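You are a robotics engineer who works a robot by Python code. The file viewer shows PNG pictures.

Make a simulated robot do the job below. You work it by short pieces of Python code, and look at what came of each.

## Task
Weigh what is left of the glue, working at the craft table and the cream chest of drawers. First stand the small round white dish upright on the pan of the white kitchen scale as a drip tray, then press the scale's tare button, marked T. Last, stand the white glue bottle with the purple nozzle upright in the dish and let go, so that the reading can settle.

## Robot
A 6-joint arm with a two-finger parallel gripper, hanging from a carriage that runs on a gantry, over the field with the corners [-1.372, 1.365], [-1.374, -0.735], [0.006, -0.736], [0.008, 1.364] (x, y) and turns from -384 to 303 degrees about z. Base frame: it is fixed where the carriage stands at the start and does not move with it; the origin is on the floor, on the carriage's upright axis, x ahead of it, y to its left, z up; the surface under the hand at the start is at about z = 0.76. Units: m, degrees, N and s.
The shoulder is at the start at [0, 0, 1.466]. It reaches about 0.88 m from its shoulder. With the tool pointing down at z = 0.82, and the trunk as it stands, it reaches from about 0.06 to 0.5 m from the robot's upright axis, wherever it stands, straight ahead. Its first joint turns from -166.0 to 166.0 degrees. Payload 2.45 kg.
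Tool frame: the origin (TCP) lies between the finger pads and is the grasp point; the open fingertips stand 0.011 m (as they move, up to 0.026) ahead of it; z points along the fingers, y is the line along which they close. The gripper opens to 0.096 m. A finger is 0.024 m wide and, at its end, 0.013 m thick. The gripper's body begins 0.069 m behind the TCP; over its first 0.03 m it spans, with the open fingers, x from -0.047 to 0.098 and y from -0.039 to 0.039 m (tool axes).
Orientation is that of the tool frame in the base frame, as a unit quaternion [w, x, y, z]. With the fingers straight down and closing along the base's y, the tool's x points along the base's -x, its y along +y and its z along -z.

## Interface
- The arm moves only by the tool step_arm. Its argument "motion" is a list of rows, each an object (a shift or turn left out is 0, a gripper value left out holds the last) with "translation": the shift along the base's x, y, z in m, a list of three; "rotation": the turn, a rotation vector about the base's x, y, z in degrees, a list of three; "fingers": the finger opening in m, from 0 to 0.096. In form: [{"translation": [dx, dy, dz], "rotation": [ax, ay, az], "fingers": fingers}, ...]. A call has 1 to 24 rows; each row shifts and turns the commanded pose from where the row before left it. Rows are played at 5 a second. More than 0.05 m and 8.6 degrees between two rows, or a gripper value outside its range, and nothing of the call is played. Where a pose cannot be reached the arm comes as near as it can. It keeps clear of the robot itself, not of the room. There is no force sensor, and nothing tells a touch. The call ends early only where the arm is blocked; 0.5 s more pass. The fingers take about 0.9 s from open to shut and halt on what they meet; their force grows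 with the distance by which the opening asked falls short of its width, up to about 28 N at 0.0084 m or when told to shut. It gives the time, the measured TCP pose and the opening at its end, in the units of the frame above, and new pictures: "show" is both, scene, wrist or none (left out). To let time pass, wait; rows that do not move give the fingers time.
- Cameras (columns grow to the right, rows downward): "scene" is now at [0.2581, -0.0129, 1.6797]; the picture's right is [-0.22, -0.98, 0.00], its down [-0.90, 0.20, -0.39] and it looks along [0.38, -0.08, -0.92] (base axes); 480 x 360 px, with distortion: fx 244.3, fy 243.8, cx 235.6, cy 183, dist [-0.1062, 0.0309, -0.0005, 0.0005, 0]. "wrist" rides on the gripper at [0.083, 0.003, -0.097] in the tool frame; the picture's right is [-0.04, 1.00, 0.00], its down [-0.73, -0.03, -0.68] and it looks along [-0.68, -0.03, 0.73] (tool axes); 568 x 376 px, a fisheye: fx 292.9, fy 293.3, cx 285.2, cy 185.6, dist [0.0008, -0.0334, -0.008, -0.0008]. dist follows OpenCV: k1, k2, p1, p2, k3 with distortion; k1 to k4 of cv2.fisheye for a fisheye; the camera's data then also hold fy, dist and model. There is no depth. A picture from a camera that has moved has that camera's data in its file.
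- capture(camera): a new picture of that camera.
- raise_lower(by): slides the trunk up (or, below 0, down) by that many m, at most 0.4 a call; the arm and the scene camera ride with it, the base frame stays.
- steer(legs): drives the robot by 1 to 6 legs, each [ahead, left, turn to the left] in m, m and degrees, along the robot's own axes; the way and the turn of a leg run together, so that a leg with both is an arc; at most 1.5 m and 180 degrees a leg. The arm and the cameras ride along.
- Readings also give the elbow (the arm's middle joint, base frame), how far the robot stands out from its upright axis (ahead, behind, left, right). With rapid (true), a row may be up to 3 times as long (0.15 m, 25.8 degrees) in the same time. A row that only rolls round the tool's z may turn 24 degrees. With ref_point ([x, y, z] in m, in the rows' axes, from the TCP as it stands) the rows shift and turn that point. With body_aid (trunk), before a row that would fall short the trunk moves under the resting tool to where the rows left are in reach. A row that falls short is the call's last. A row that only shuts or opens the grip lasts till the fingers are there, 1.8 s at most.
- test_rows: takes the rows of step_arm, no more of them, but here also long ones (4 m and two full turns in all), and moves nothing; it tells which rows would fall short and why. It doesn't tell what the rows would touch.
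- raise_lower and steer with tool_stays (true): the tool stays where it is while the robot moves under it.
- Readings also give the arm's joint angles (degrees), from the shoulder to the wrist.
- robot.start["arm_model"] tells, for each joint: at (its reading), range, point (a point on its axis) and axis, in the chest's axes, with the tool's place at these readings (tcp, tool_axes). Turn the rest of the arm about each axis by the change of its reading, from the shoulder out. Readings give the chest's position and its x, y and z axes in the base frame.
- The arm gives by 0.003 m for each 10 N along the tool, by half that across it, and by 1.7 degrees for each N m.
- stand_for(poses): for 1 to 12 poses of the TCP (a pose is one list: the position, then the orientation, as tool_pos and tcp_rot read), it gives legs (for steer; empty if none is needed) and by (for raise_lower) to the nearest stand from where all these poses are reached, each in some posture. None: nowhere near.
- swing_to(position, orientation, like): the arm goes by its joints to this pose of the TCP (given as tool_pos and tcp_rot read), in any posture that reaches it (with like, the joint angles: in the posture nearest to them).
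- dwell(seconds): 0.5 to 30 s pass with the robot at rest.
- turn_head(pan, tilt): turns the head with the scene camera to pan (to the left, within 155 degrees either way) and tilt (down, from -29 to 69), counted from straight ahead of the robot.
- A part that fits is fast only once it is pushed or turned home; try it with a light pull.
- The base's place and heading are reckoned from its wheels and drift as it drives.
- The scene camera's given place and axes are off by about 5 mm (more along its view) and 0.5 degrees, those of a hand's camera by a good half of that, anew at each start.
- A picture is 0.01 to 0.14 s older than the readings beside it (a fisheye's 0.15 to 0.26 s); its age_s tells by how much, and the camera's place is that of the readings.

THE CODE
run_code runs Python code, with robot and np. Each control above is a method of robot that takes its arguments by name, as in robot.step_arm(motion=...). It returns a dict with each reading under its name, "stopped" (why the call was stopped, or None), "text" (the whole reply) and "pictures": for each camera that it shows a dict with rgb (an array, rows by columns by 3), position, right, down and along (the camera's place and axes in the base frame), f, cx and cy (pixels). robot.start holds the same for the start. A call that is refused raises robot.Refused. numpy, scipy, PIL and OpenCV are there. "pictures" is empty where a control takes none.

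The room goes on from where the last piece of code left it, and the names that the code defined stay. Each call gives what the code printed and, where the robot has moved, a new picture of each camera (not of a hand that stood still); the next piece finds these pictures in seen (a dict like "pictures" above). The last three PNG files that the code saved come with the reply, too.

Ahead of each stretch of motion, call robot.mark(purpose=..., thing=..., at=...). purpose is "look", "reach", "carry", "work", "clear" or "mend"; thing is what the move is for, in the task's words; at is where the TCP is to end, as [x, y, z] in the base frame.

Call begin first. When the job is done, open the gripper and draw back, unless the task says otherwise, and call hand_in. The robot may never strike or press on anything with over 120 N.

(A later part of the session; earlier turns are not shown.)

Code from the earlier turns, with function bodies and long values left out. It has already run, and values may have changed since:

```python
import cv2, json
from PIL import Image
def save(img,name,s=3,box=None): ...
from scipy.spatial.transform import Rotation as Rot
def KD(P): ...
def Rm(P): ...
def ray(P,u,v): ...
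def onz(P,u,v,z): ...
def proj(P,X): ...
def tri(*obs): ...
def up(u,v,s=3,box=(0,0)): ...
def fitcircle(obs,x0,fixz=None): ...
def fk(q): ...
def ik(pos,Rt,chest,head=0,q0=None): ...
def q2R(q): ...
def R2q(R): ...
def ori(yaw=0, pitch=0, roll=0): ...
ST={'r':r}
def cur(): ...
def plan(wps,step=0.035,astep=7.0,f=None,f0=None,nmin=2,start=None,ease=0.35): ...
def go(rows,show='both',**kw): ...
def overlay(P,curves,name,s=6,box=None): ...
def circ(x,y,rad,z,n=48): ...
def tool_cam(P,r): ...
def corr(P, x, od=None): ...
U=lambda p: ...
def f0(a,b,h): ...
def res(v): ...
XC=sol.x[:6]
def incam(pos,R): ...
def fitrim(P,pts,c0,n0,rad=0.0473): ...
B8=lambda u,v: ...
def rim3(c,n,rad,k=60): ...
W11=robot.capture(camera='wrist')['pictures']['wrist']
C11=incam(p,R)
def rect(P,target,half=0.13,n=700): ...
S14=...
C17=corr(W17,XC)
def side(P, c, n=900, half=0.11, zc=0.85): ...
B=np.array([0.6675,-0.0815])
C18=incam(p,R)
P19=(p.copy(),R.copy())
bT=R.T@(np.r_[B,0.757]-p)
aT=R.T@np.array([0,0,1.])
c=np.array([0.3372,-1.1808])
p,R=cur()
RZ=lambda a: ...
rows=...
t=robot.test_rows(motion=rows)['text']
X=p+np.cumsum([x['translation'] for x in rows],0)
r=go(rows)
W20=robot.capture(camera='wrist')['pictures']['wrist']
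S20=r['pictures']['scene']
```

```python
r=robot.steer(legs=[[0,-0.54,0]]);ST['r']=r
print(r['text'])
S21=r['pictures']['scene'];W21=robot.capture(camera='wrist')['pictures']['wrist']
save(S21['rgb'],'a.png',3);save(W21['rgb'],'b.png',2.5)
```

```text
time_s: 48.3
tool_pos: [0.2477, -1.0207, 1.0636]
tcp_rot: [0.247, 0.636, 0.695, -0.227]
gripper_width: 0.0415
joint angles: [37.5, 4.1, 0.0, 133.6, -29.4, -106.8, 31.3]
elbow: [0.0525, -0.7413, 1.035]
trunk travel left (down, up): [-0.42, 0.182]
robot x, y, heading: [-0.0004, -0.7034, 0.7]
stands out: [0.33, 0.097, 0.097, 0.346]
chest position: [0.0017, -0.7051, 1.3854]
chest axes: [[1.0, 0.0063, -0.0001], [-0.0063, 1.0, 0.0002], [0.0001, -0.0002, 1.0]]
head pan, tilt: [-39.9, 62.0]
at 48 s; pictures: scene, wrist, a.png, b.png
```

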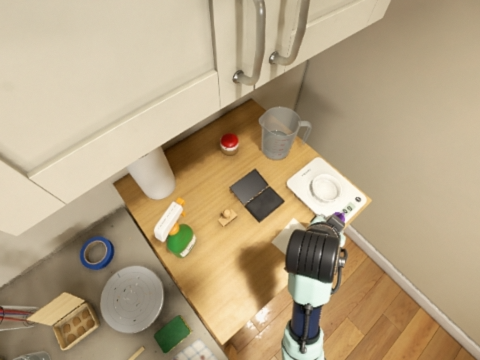

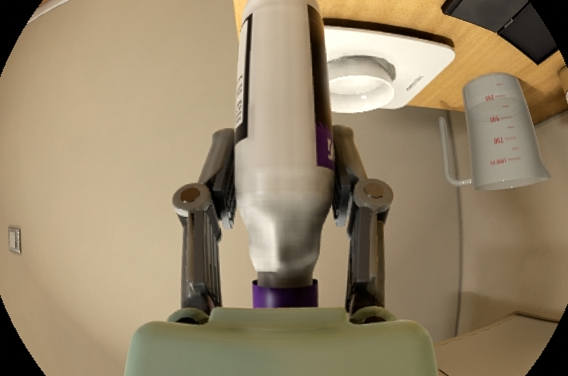

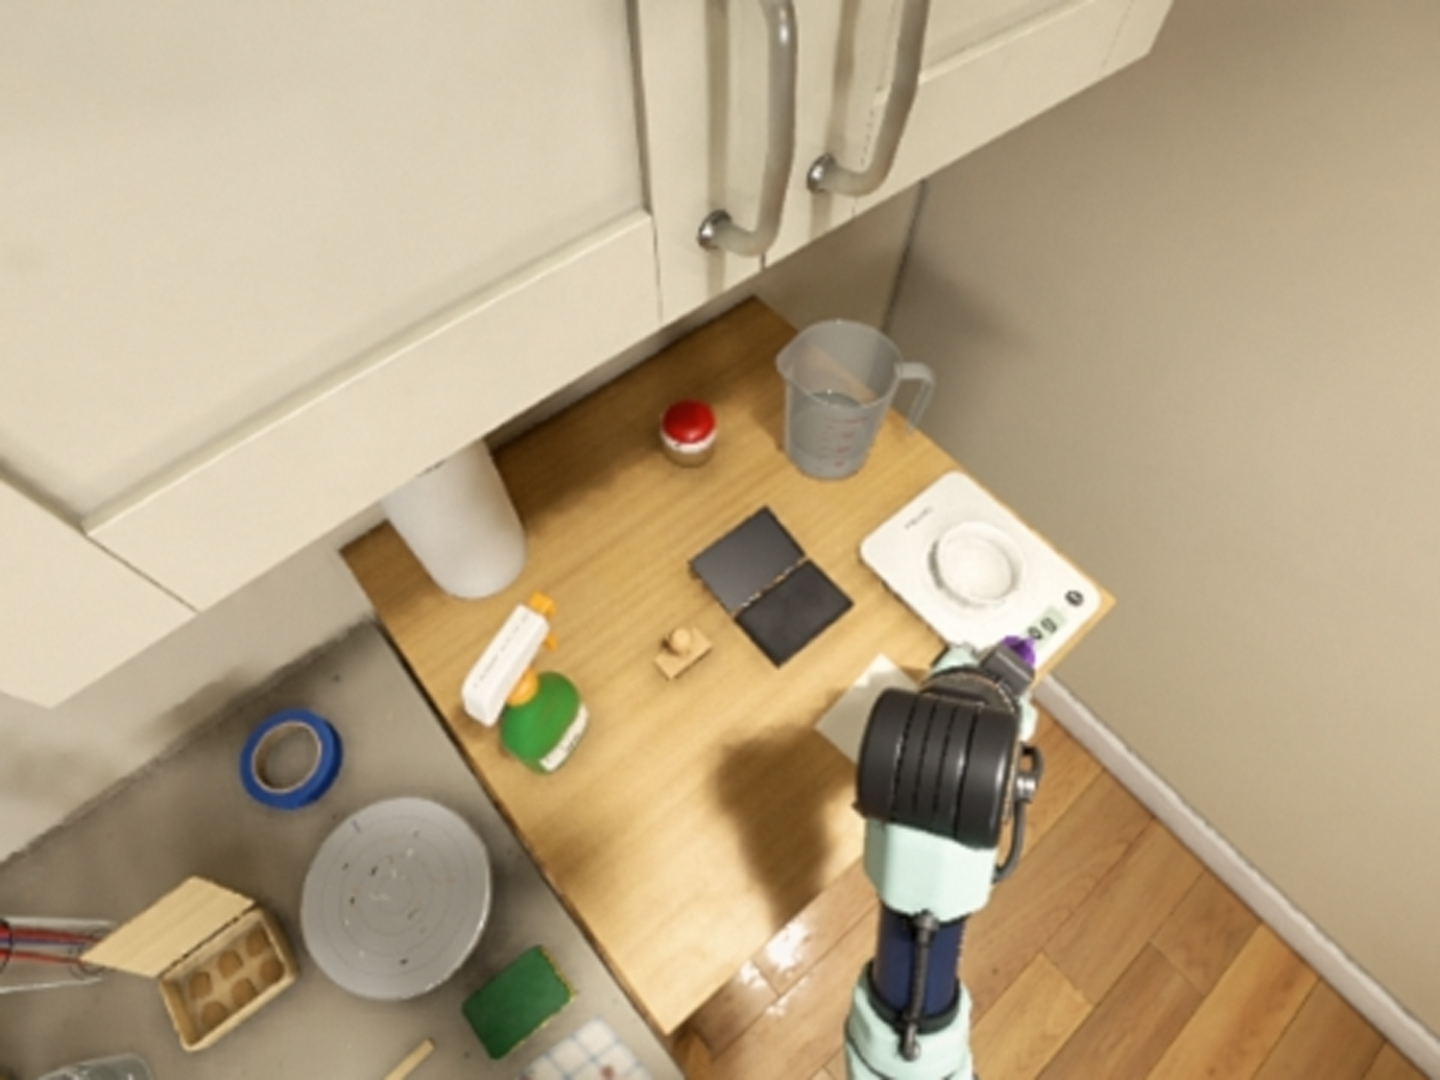

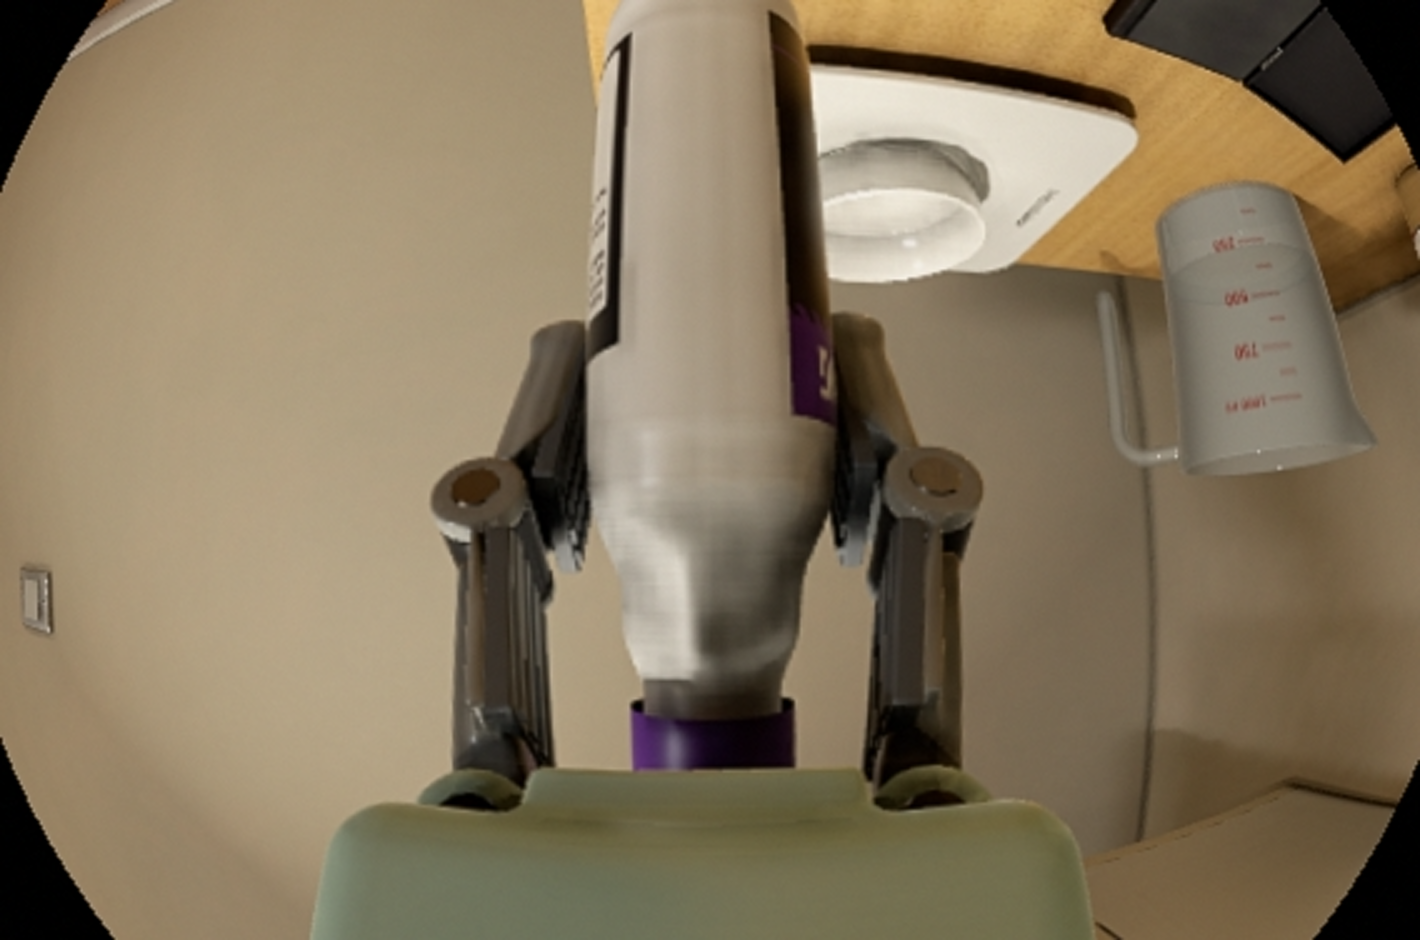

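```python
p,R=cur();C21=incam(p,R);C21['rgb']=W21['rgb']
w21=[up(*q,2.5) for q in [(832,277),(870,283),(920,279),(960,264),(985,232),(975,208),(945,193),(900,188),(860,191),(825,203)]]
print(fitcircle([(C21,w21)],[.337,-1.18,.047,.943],.943))
print(fitrim(C21,w21,[.337,-1.18,.943],[0,0,1.]))
print('pad corner',onz(C21,*up(1345,162,2.5),0.925))
print('T scene',onz(S21,*up(1074,598),.9185),onz(S14,*up(1032,637),.9185),'dish',onz(S21,*up(979,562),.943),onz(S14,*up(942,605),.943))
overlay(C21,[circ(.3372,-1.1808,.0473,.943),circ(.3372,-1.1808,.0425,.917)],'a.png',10,(315,40,415,125))
save(S21['rgb'],'b.png',10,(280,150,380,230))
```

```text
(array([ 0.3379, -1.1849,  0.0484,  0.943 ]), np.float64(0.002681094344028599))
(array([ 0.3477, -1.2062,  0.9317]), array([-0.0256,  0.0655,  0.9975]), np.float64(0.0007648154356119582))
pad corner [ 0.5417 -1.0625  0.925 ]
T scene [ 0.2446 -1.2381  0.9185] [ 0.2447 -1.2398  0.9185] dish [ 0.3355 -1.1757  0.943 ] [ 0.3362 -1.1759  0.943 ]
at 48 s; pictures: a.png, b.png
```

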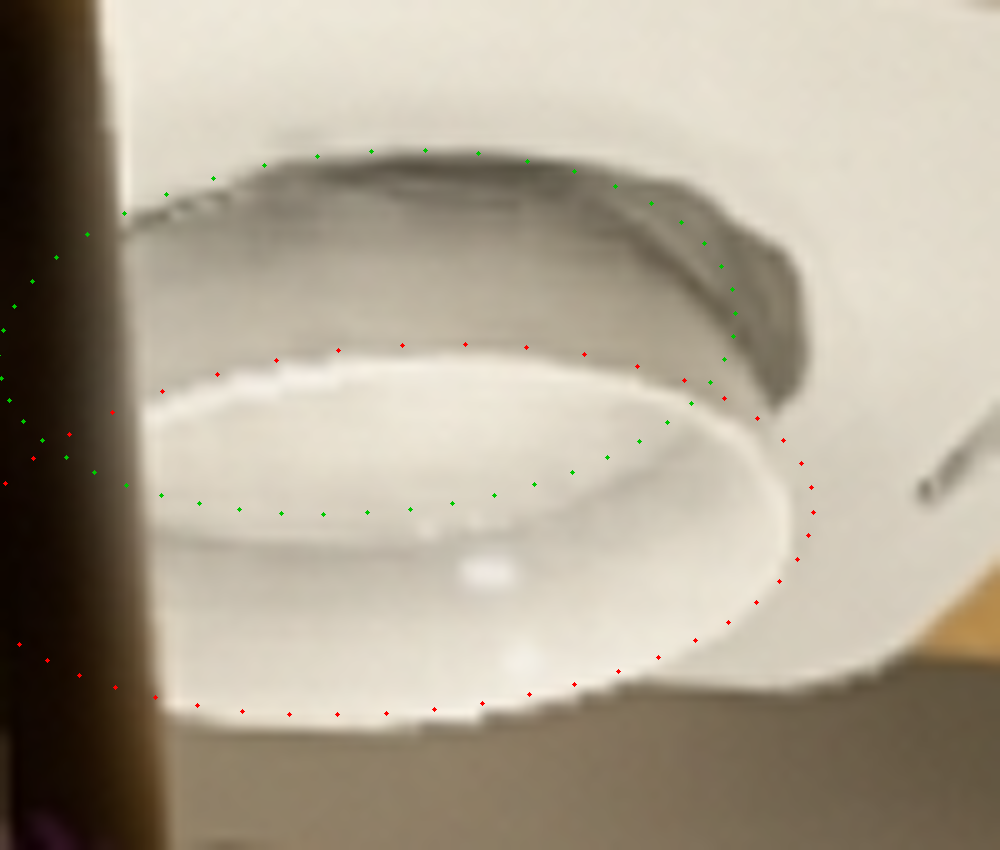

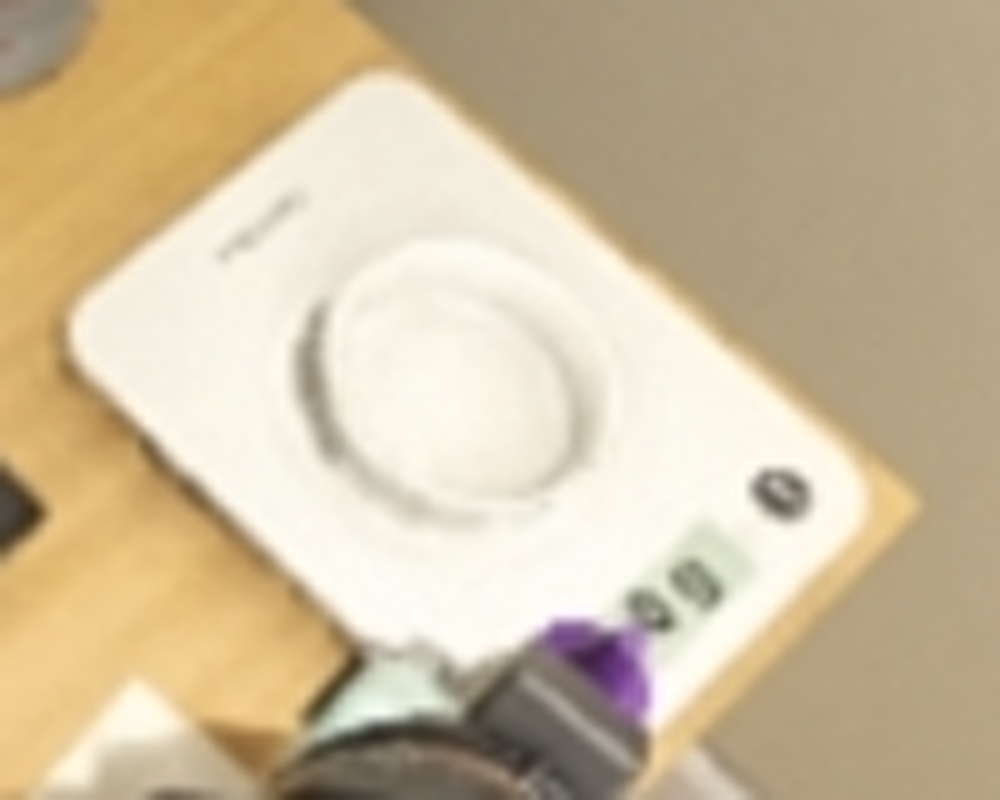

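```python
p,R=cur()
a=R@aT;print('bottle axis',a)
Rq=Rot.from_rotvec(np.cross(a,[0,0,1.])).as_matrix()@R
pq=np.array([0.337,-1.182,0.955])-Rq@bT;print(pq)
rows=plan([(pq+[-0.008,0.014,0.012],Rq),(pq,Rq)],step=0.028,ease=0.6)
t=robot.test_rows(motion=rows)['text'];print(len(rows),t)
if 'every row is in reach' in t:
    r=go(rows)
    W22=robot.capture(camera='wrist')['pictures']['wrist'];save(W22['rgb'],'a.png',2.5)
    S22=r['pictures']['scene'];save(S22['rgb'],'b.png',10,(280,140,380,230))
```

```text
bottle axis [-0.0047  0.0033  1.    ]
[ 0.3366 -1.1753  1.0452]
7 every row is in reach
{'stopped': None, 'time_s': 50.2, 'tool_pos': [0.3354, -1.1764, 1.0477], 'tcp_rot': [0.243, 0.636, 0.696, -0.228], 'gripper_width': 0.0415, 'joint angles': [46.1, 26.1, 0.0, 97.1, -23.8, -91.3, 31.8], 'chest position': [0.0017, -0.7056, 1.3854]}
at 50 s; pictures: scene, wrist, a.png, b.png
```

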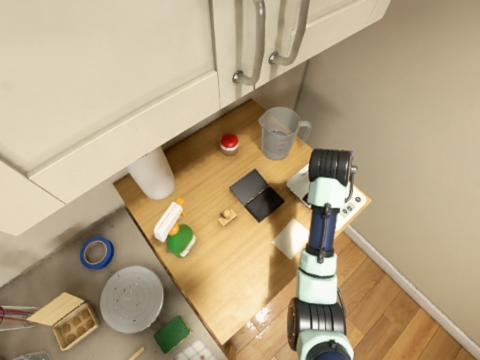

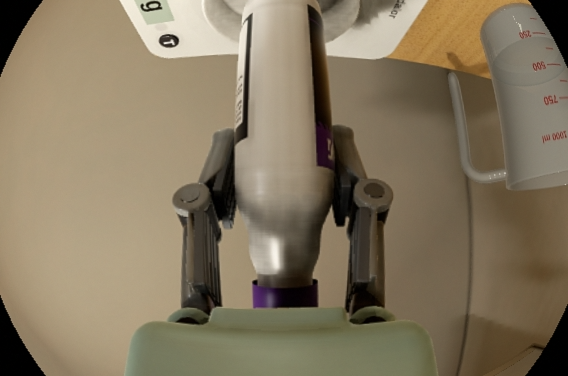

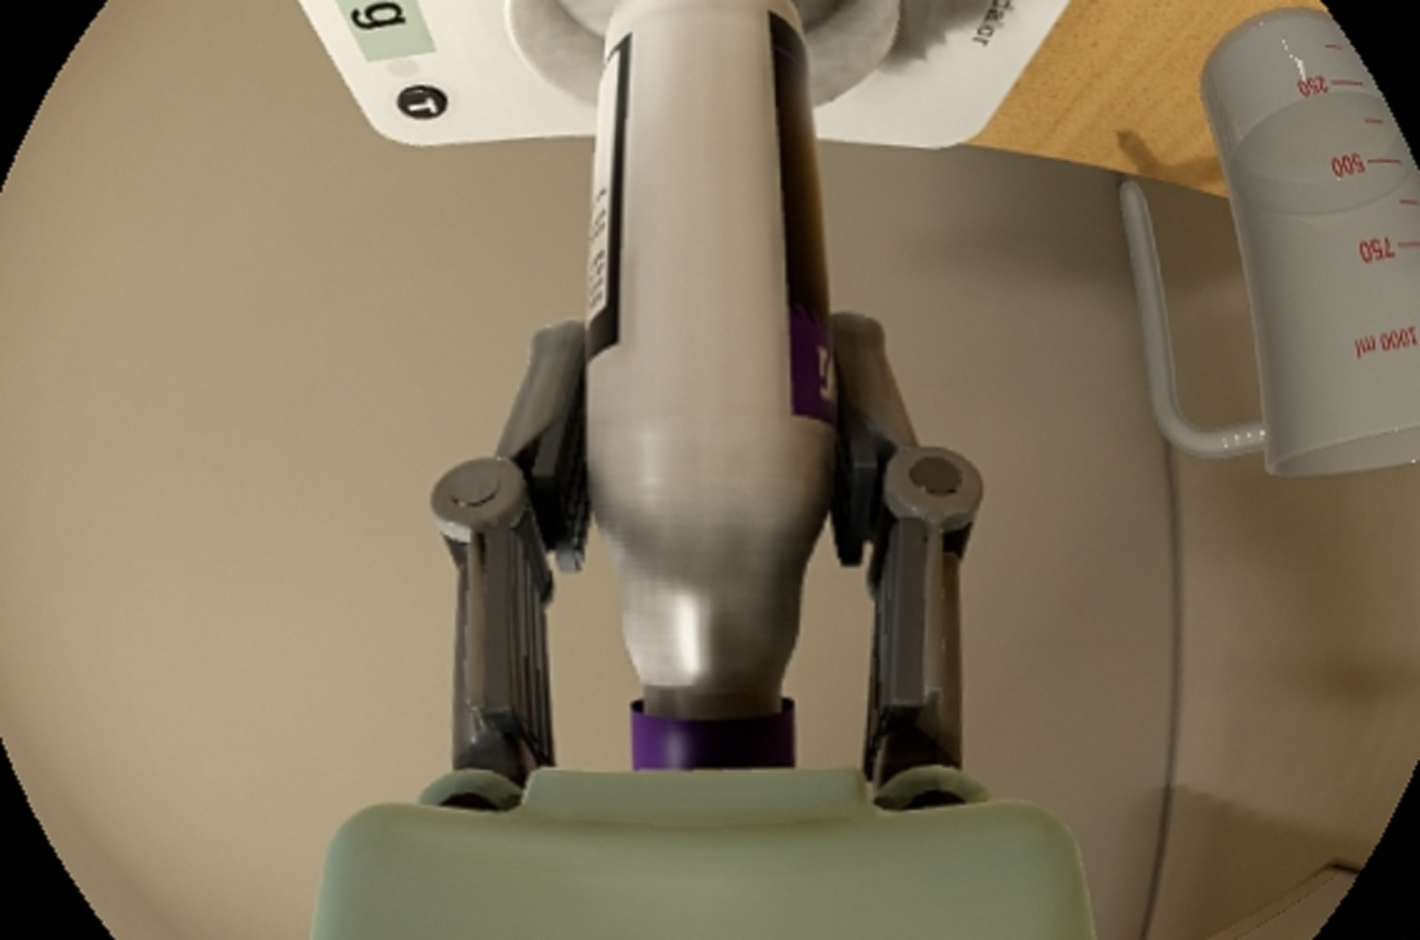

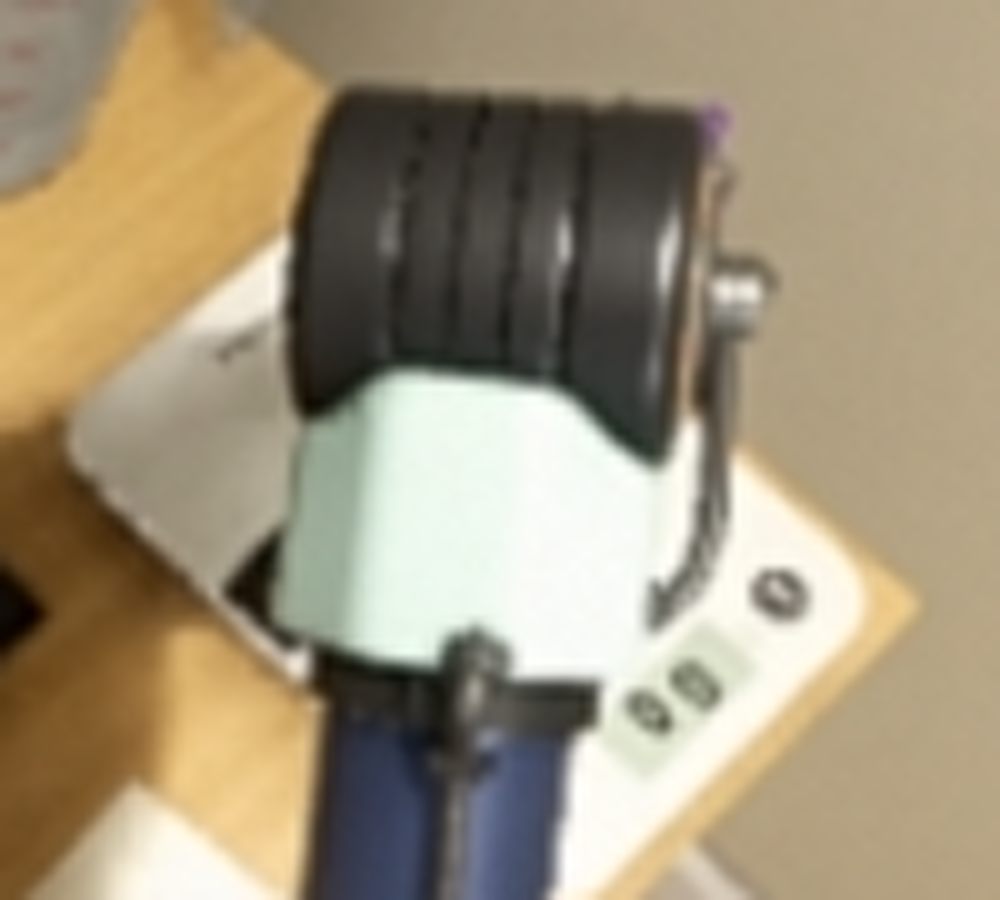

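```python
p,R=cur();C22=incam(p,R);C22['rgb']=W22['rgb']
print('bottle base',p+R@bT,R@aT)
for nme,X,q in [('d1',[0.2334,-1.2176,0.915],(365,62)),('d2',[0.257,-1.217,0.9157],(436,51)),('T',[0.2454,-1.242,0.9184],(422,106))]:
    print(nme,onz(C22,*up(*q,2.5),X[2])-X)
w22=[up(*q,2.5) for q in [(504,8),(512,40),(535,72),(565,93),(594,106),(818,107),(850,91),(880,63),(897,30),(901,5)]]
print(fitcircle([(C22,w22)],[.337,-1.18,.047,.943],.943))
print(fitcircle([(C22,w22),(C21,w21)],[.337,-1.18,.047,.943]))
overlay(C22,[circ(.3372,-1.1808,.0473,.943,90),circ(.2454,-1.242,.008,.9184,16),np.array([[0.2334,-1.2176,0.915],[0.257,-1.217,0.9157]])],'a.png',6,(130,0,380,80))
```

```text
bottle base [ 0.3355 -1.1831  0.9575] [ 0.0027 -0.0009  1.    ]
d1 [-0.0024 -0.0063  0.    ]
d2 [-0.0011 -0.0059  0.    ]
T [-0.0007 -0.0061  0.    ]
(array([ 0.3362, -1.1864,  0.0472,  0.943 ]), np.float64(0.0009729780094022977))
(array([ 0.3363, -1.1826,  0.0478,  0.9443]), np.float64(0.003044427170225239))
at 50 s; pictures: a.png
```

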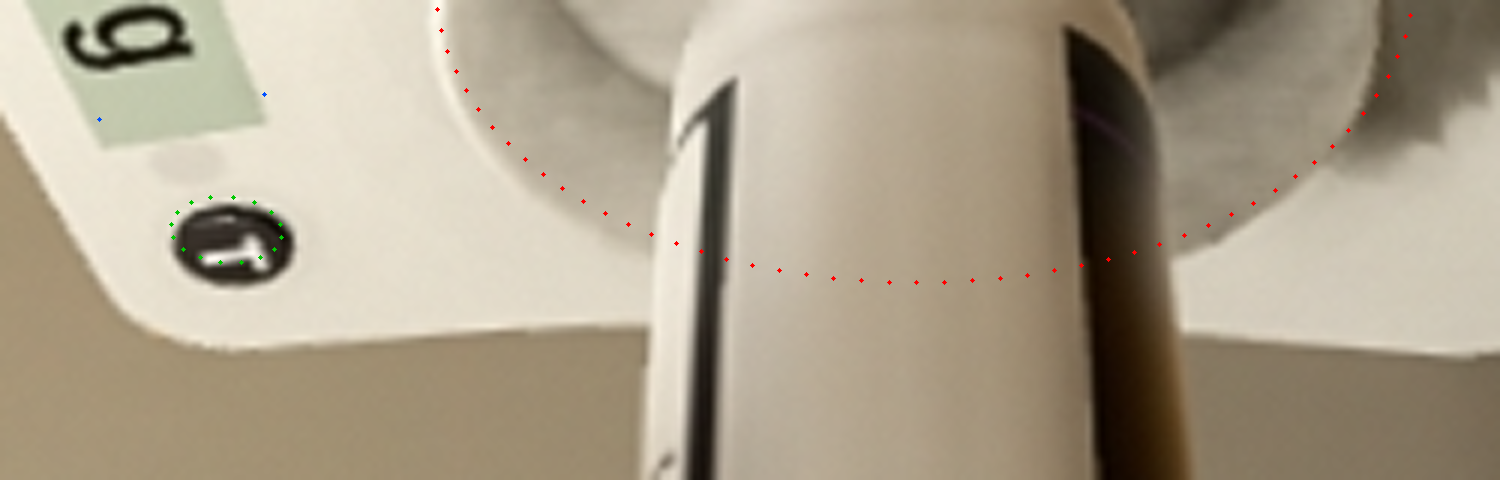

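```python
rows=[{'translation':[0.0004,-0.0017,-0.008]},{'translation':[0.0003,-0.001,-0.011]},{'translation':[0,0,-0.009]},{'translation':[0,0,-0.006]},{'translation':[0,0,-0.003]}]
r=go(rows)
W23=robot.capture(camera='wrist')['pictures']['wrist'];save(W23['rgb'],'a.png',2.5)
S23=robot.capture(camera='scene')['pictures']['scene'];save(S23['rgb'],'b.png',10,(280,140,380,230))
p,R=cur();C23=incam(p,R);C23['rgb']=W23['rgb'];print('bottle base',p+R@bT,R@aT)
```

```text
{'stopped': None, 'time_s': 51.4, 'tool_pos': [0.3379, -1.1786, 1.0094], 'tcp_rot': [0.243, 0.637, 0.695, -0.228], 'gripper_width': 0.0415, 'joint angles': [46.2, 24.1, 0.0, 92.6, -23.8, -85.3, 34.4], 'chest position': [0.0017, -0.7055, 1.3854]}
bottle base [ 0.3381 -1.1853  0.9192] [ 0.0017 -0.0009  1.    ]
at 51 s; pictures: scene, wrist, a.png, b.png
```

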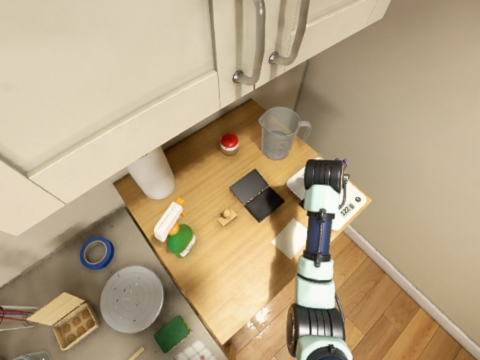

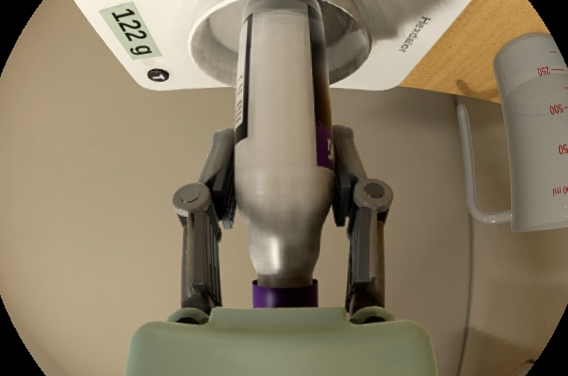

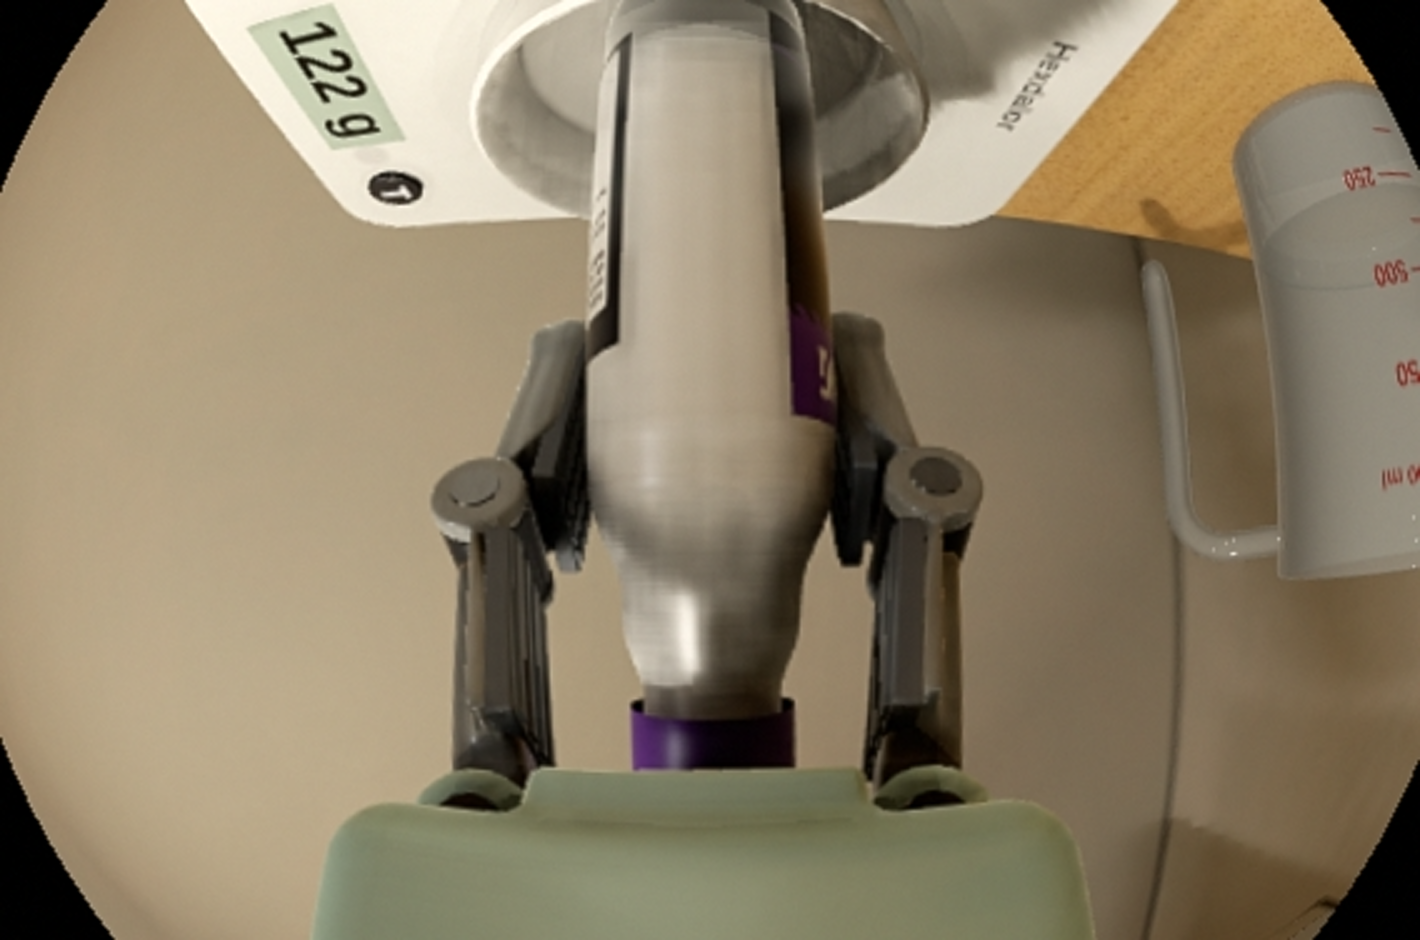

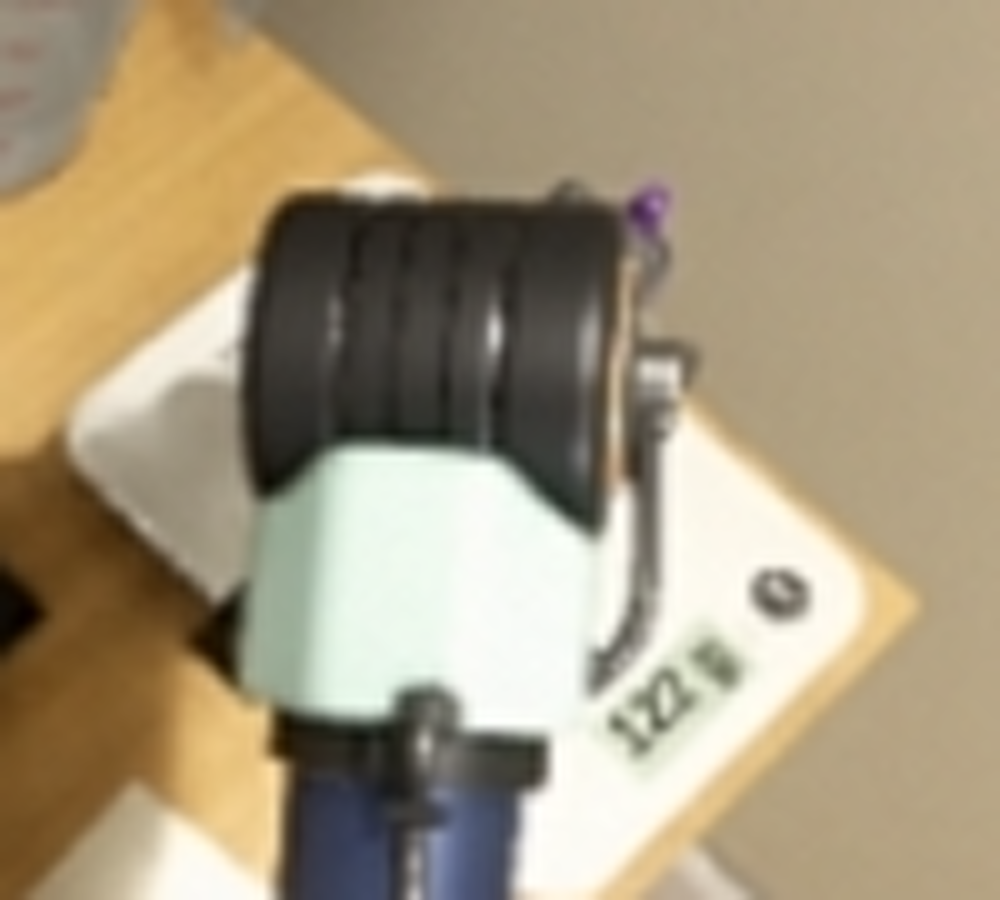

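```python
w23=[up(*q,2.5) for q in [(545,0),(500,35),(476,80),(471,115),(482,155),(520,189),(585,216),(826,211),(870,190),(912,155),(929,115),(920,70),(890,25)]]
fc=fitcircle([(C23,w23)],[.337,-1.18,.047,.943],.943);print(fc, fitcircle([(C23,w23),(C22,w22)],[.337,-1.18,.047,.943]))
for nme,X,q in [('d1',[0.2334,-1.2176,0.915],(331,150)),('d2',[0.257,-1.217,0.9157],(405,140)),('d3',[0.2568,-1.1577,0.9157],(331,4))]:
    print(nme,onz(C23,*up(*q,2.5),X[2])-X)
off=fc[0][:2]-(p+R@bT)[:2];print('offset',off)
if np.linalg.norm(off)<0.0045:
    p1=p-R[:,2]*0.085
    p2=np.array([0.30,-1.02,1.10])
    rows=[{'fingers':0.055},{'fingers':0.08}]+plan([(p-R[:,2]*0.04,R),(p1,R),(p2,RZ(5)@R)],step=0.028,ease=0.6)
    t=robot.test_rows(motion=rows)['text'];print(len(rows),t)
    if 'every row is in reach' in t:
        robot.mark(purpose="clear", thing="white glue bottle with the purple nozzle", at=p2.tolist())
        r=go(rows)
        W24=robot.capture(camera='wrist')['pictures']['wrist'];save(W24['rgb'],'a.png',2.5)
        S24=robot.capture(camera='scene')['pictures']['scene'];save(S24['rgb'],'b.png',10,(280,140,380,230))
```

```text
(array([ 0.3369, -1.1816,  0.047 ,  0.943 ]), np.float64(0.0007440327277608502)) (array([ 0.337 , -1.1921,  0.0506,  0.936 ]), np.float64(0.0021192327163414154))
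d1 [-0.0001 -0.0023  0.    ]
d2 [ 0.0005 -0.002   0.    ]
d3 [ 0.0006 -0.002   0.    ]
offset [-0.0012  0.0036]
10 every row is in reach
{'stopped': None, 'time_s': 54.5, 'tool_pos': [0.2986, -1.0235, 1.0981], 'tcp_rot': [0.253, 0.606, 0.722, -0.217], 'gripper_width': 0.0794, 'joint angles': [33.6, 13.1, 0.0, 129.9, -29.9, -111.4, 27.8], 'chest position': [0.0028, -0.706, 1.3862]}
at 54 s; pictures: scene, wrist, a.png, b.png
```

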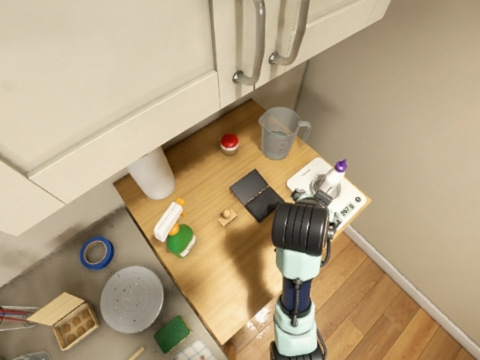

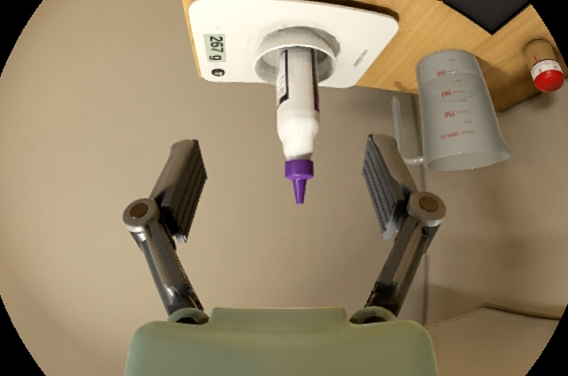

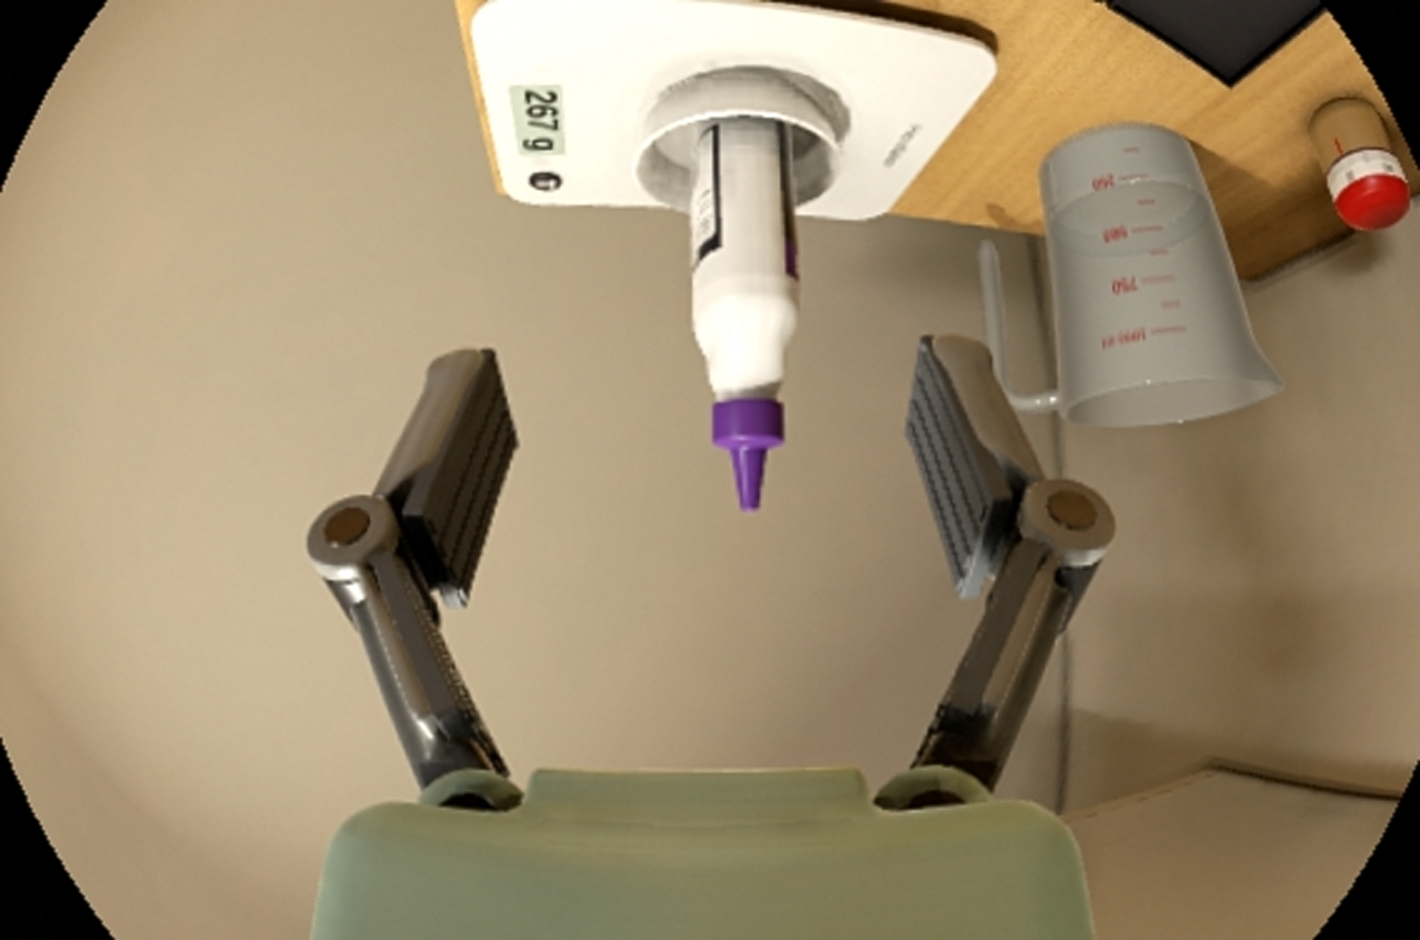

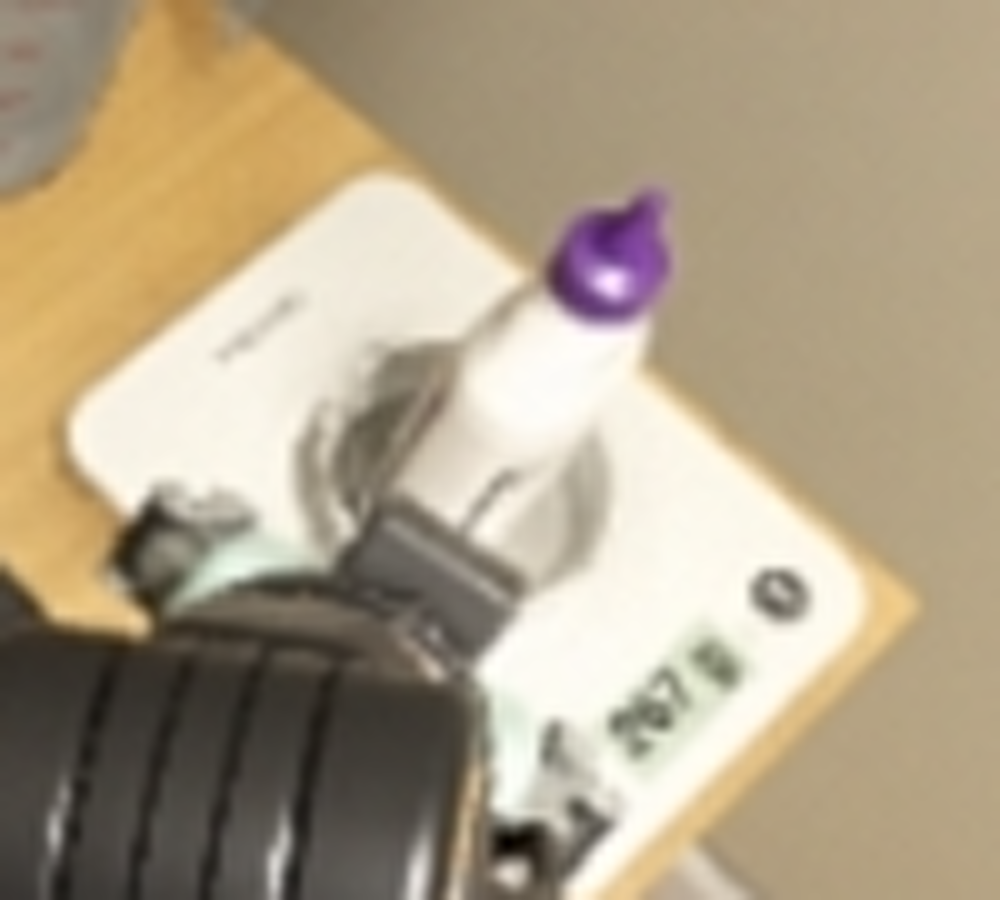

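```python
r=robot.dwell(seconds=2.0);ST['r']=r
W25=robot.capture(camera='wrist')['pictures']['wrist'];S25=robot.capture(camera='scene')['pictures']['scene']
C25=corr(W25,XC)
print('nozzle',tri((C25,*up(750,510,2.5)),(S25,*up(655,195,10,(280,140)))))
Image.fromarray(cv2.resize(W25['rgb'][0:215,180:410][::-1,::-1],None,fx=5,fy=5,interpolation=cv2.INTER_CUBIC)).save('a.png')
Image.fromarray(side(C25,[0.3375,-1.184],zc=1.01)).save('b.png')
```

```text
nozzle (array([ 0.3363, -1.1782,  1.0955]), [0.0012, 0.0012])
-78.69417582894515 0.28984662275360373 1.1204810931263727
at 56 s; pictures: scene, wrist, a.png, b.png
```

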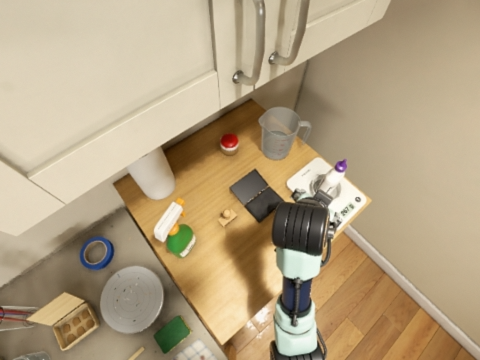

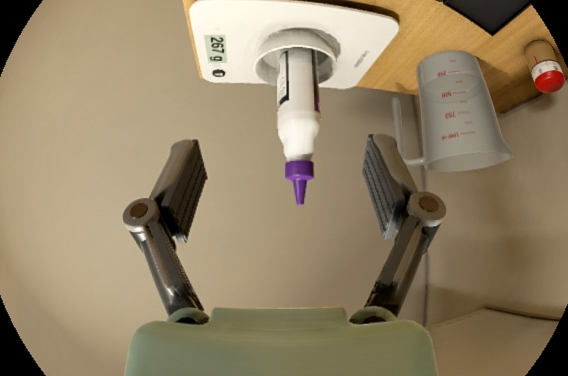

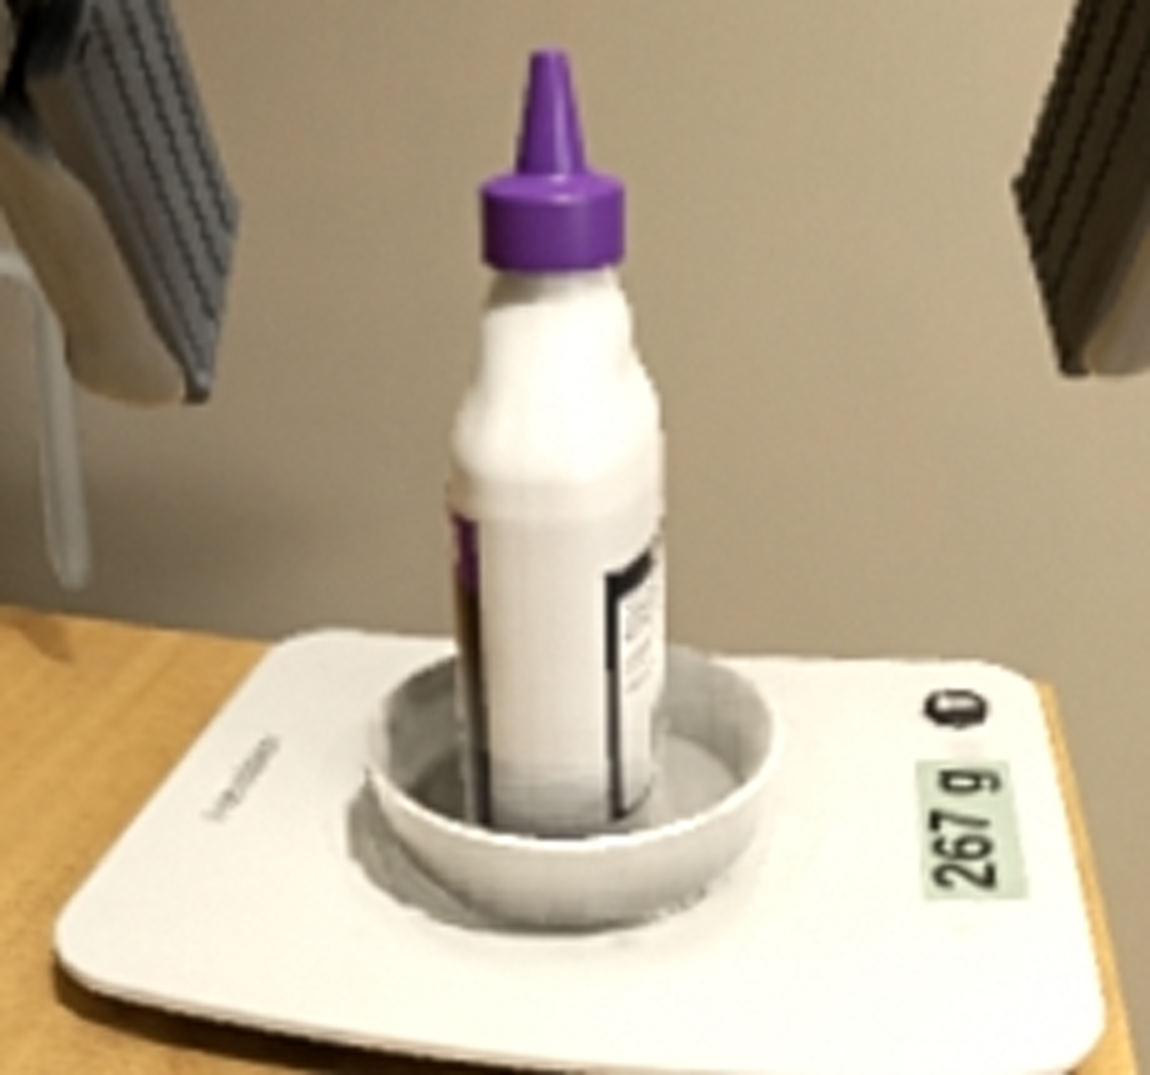

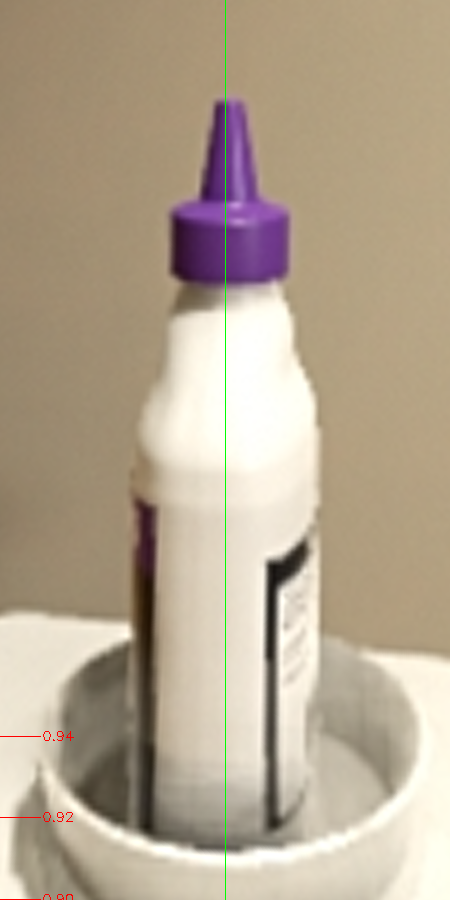

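Request:
hand_in()

```text
Handed in.
```

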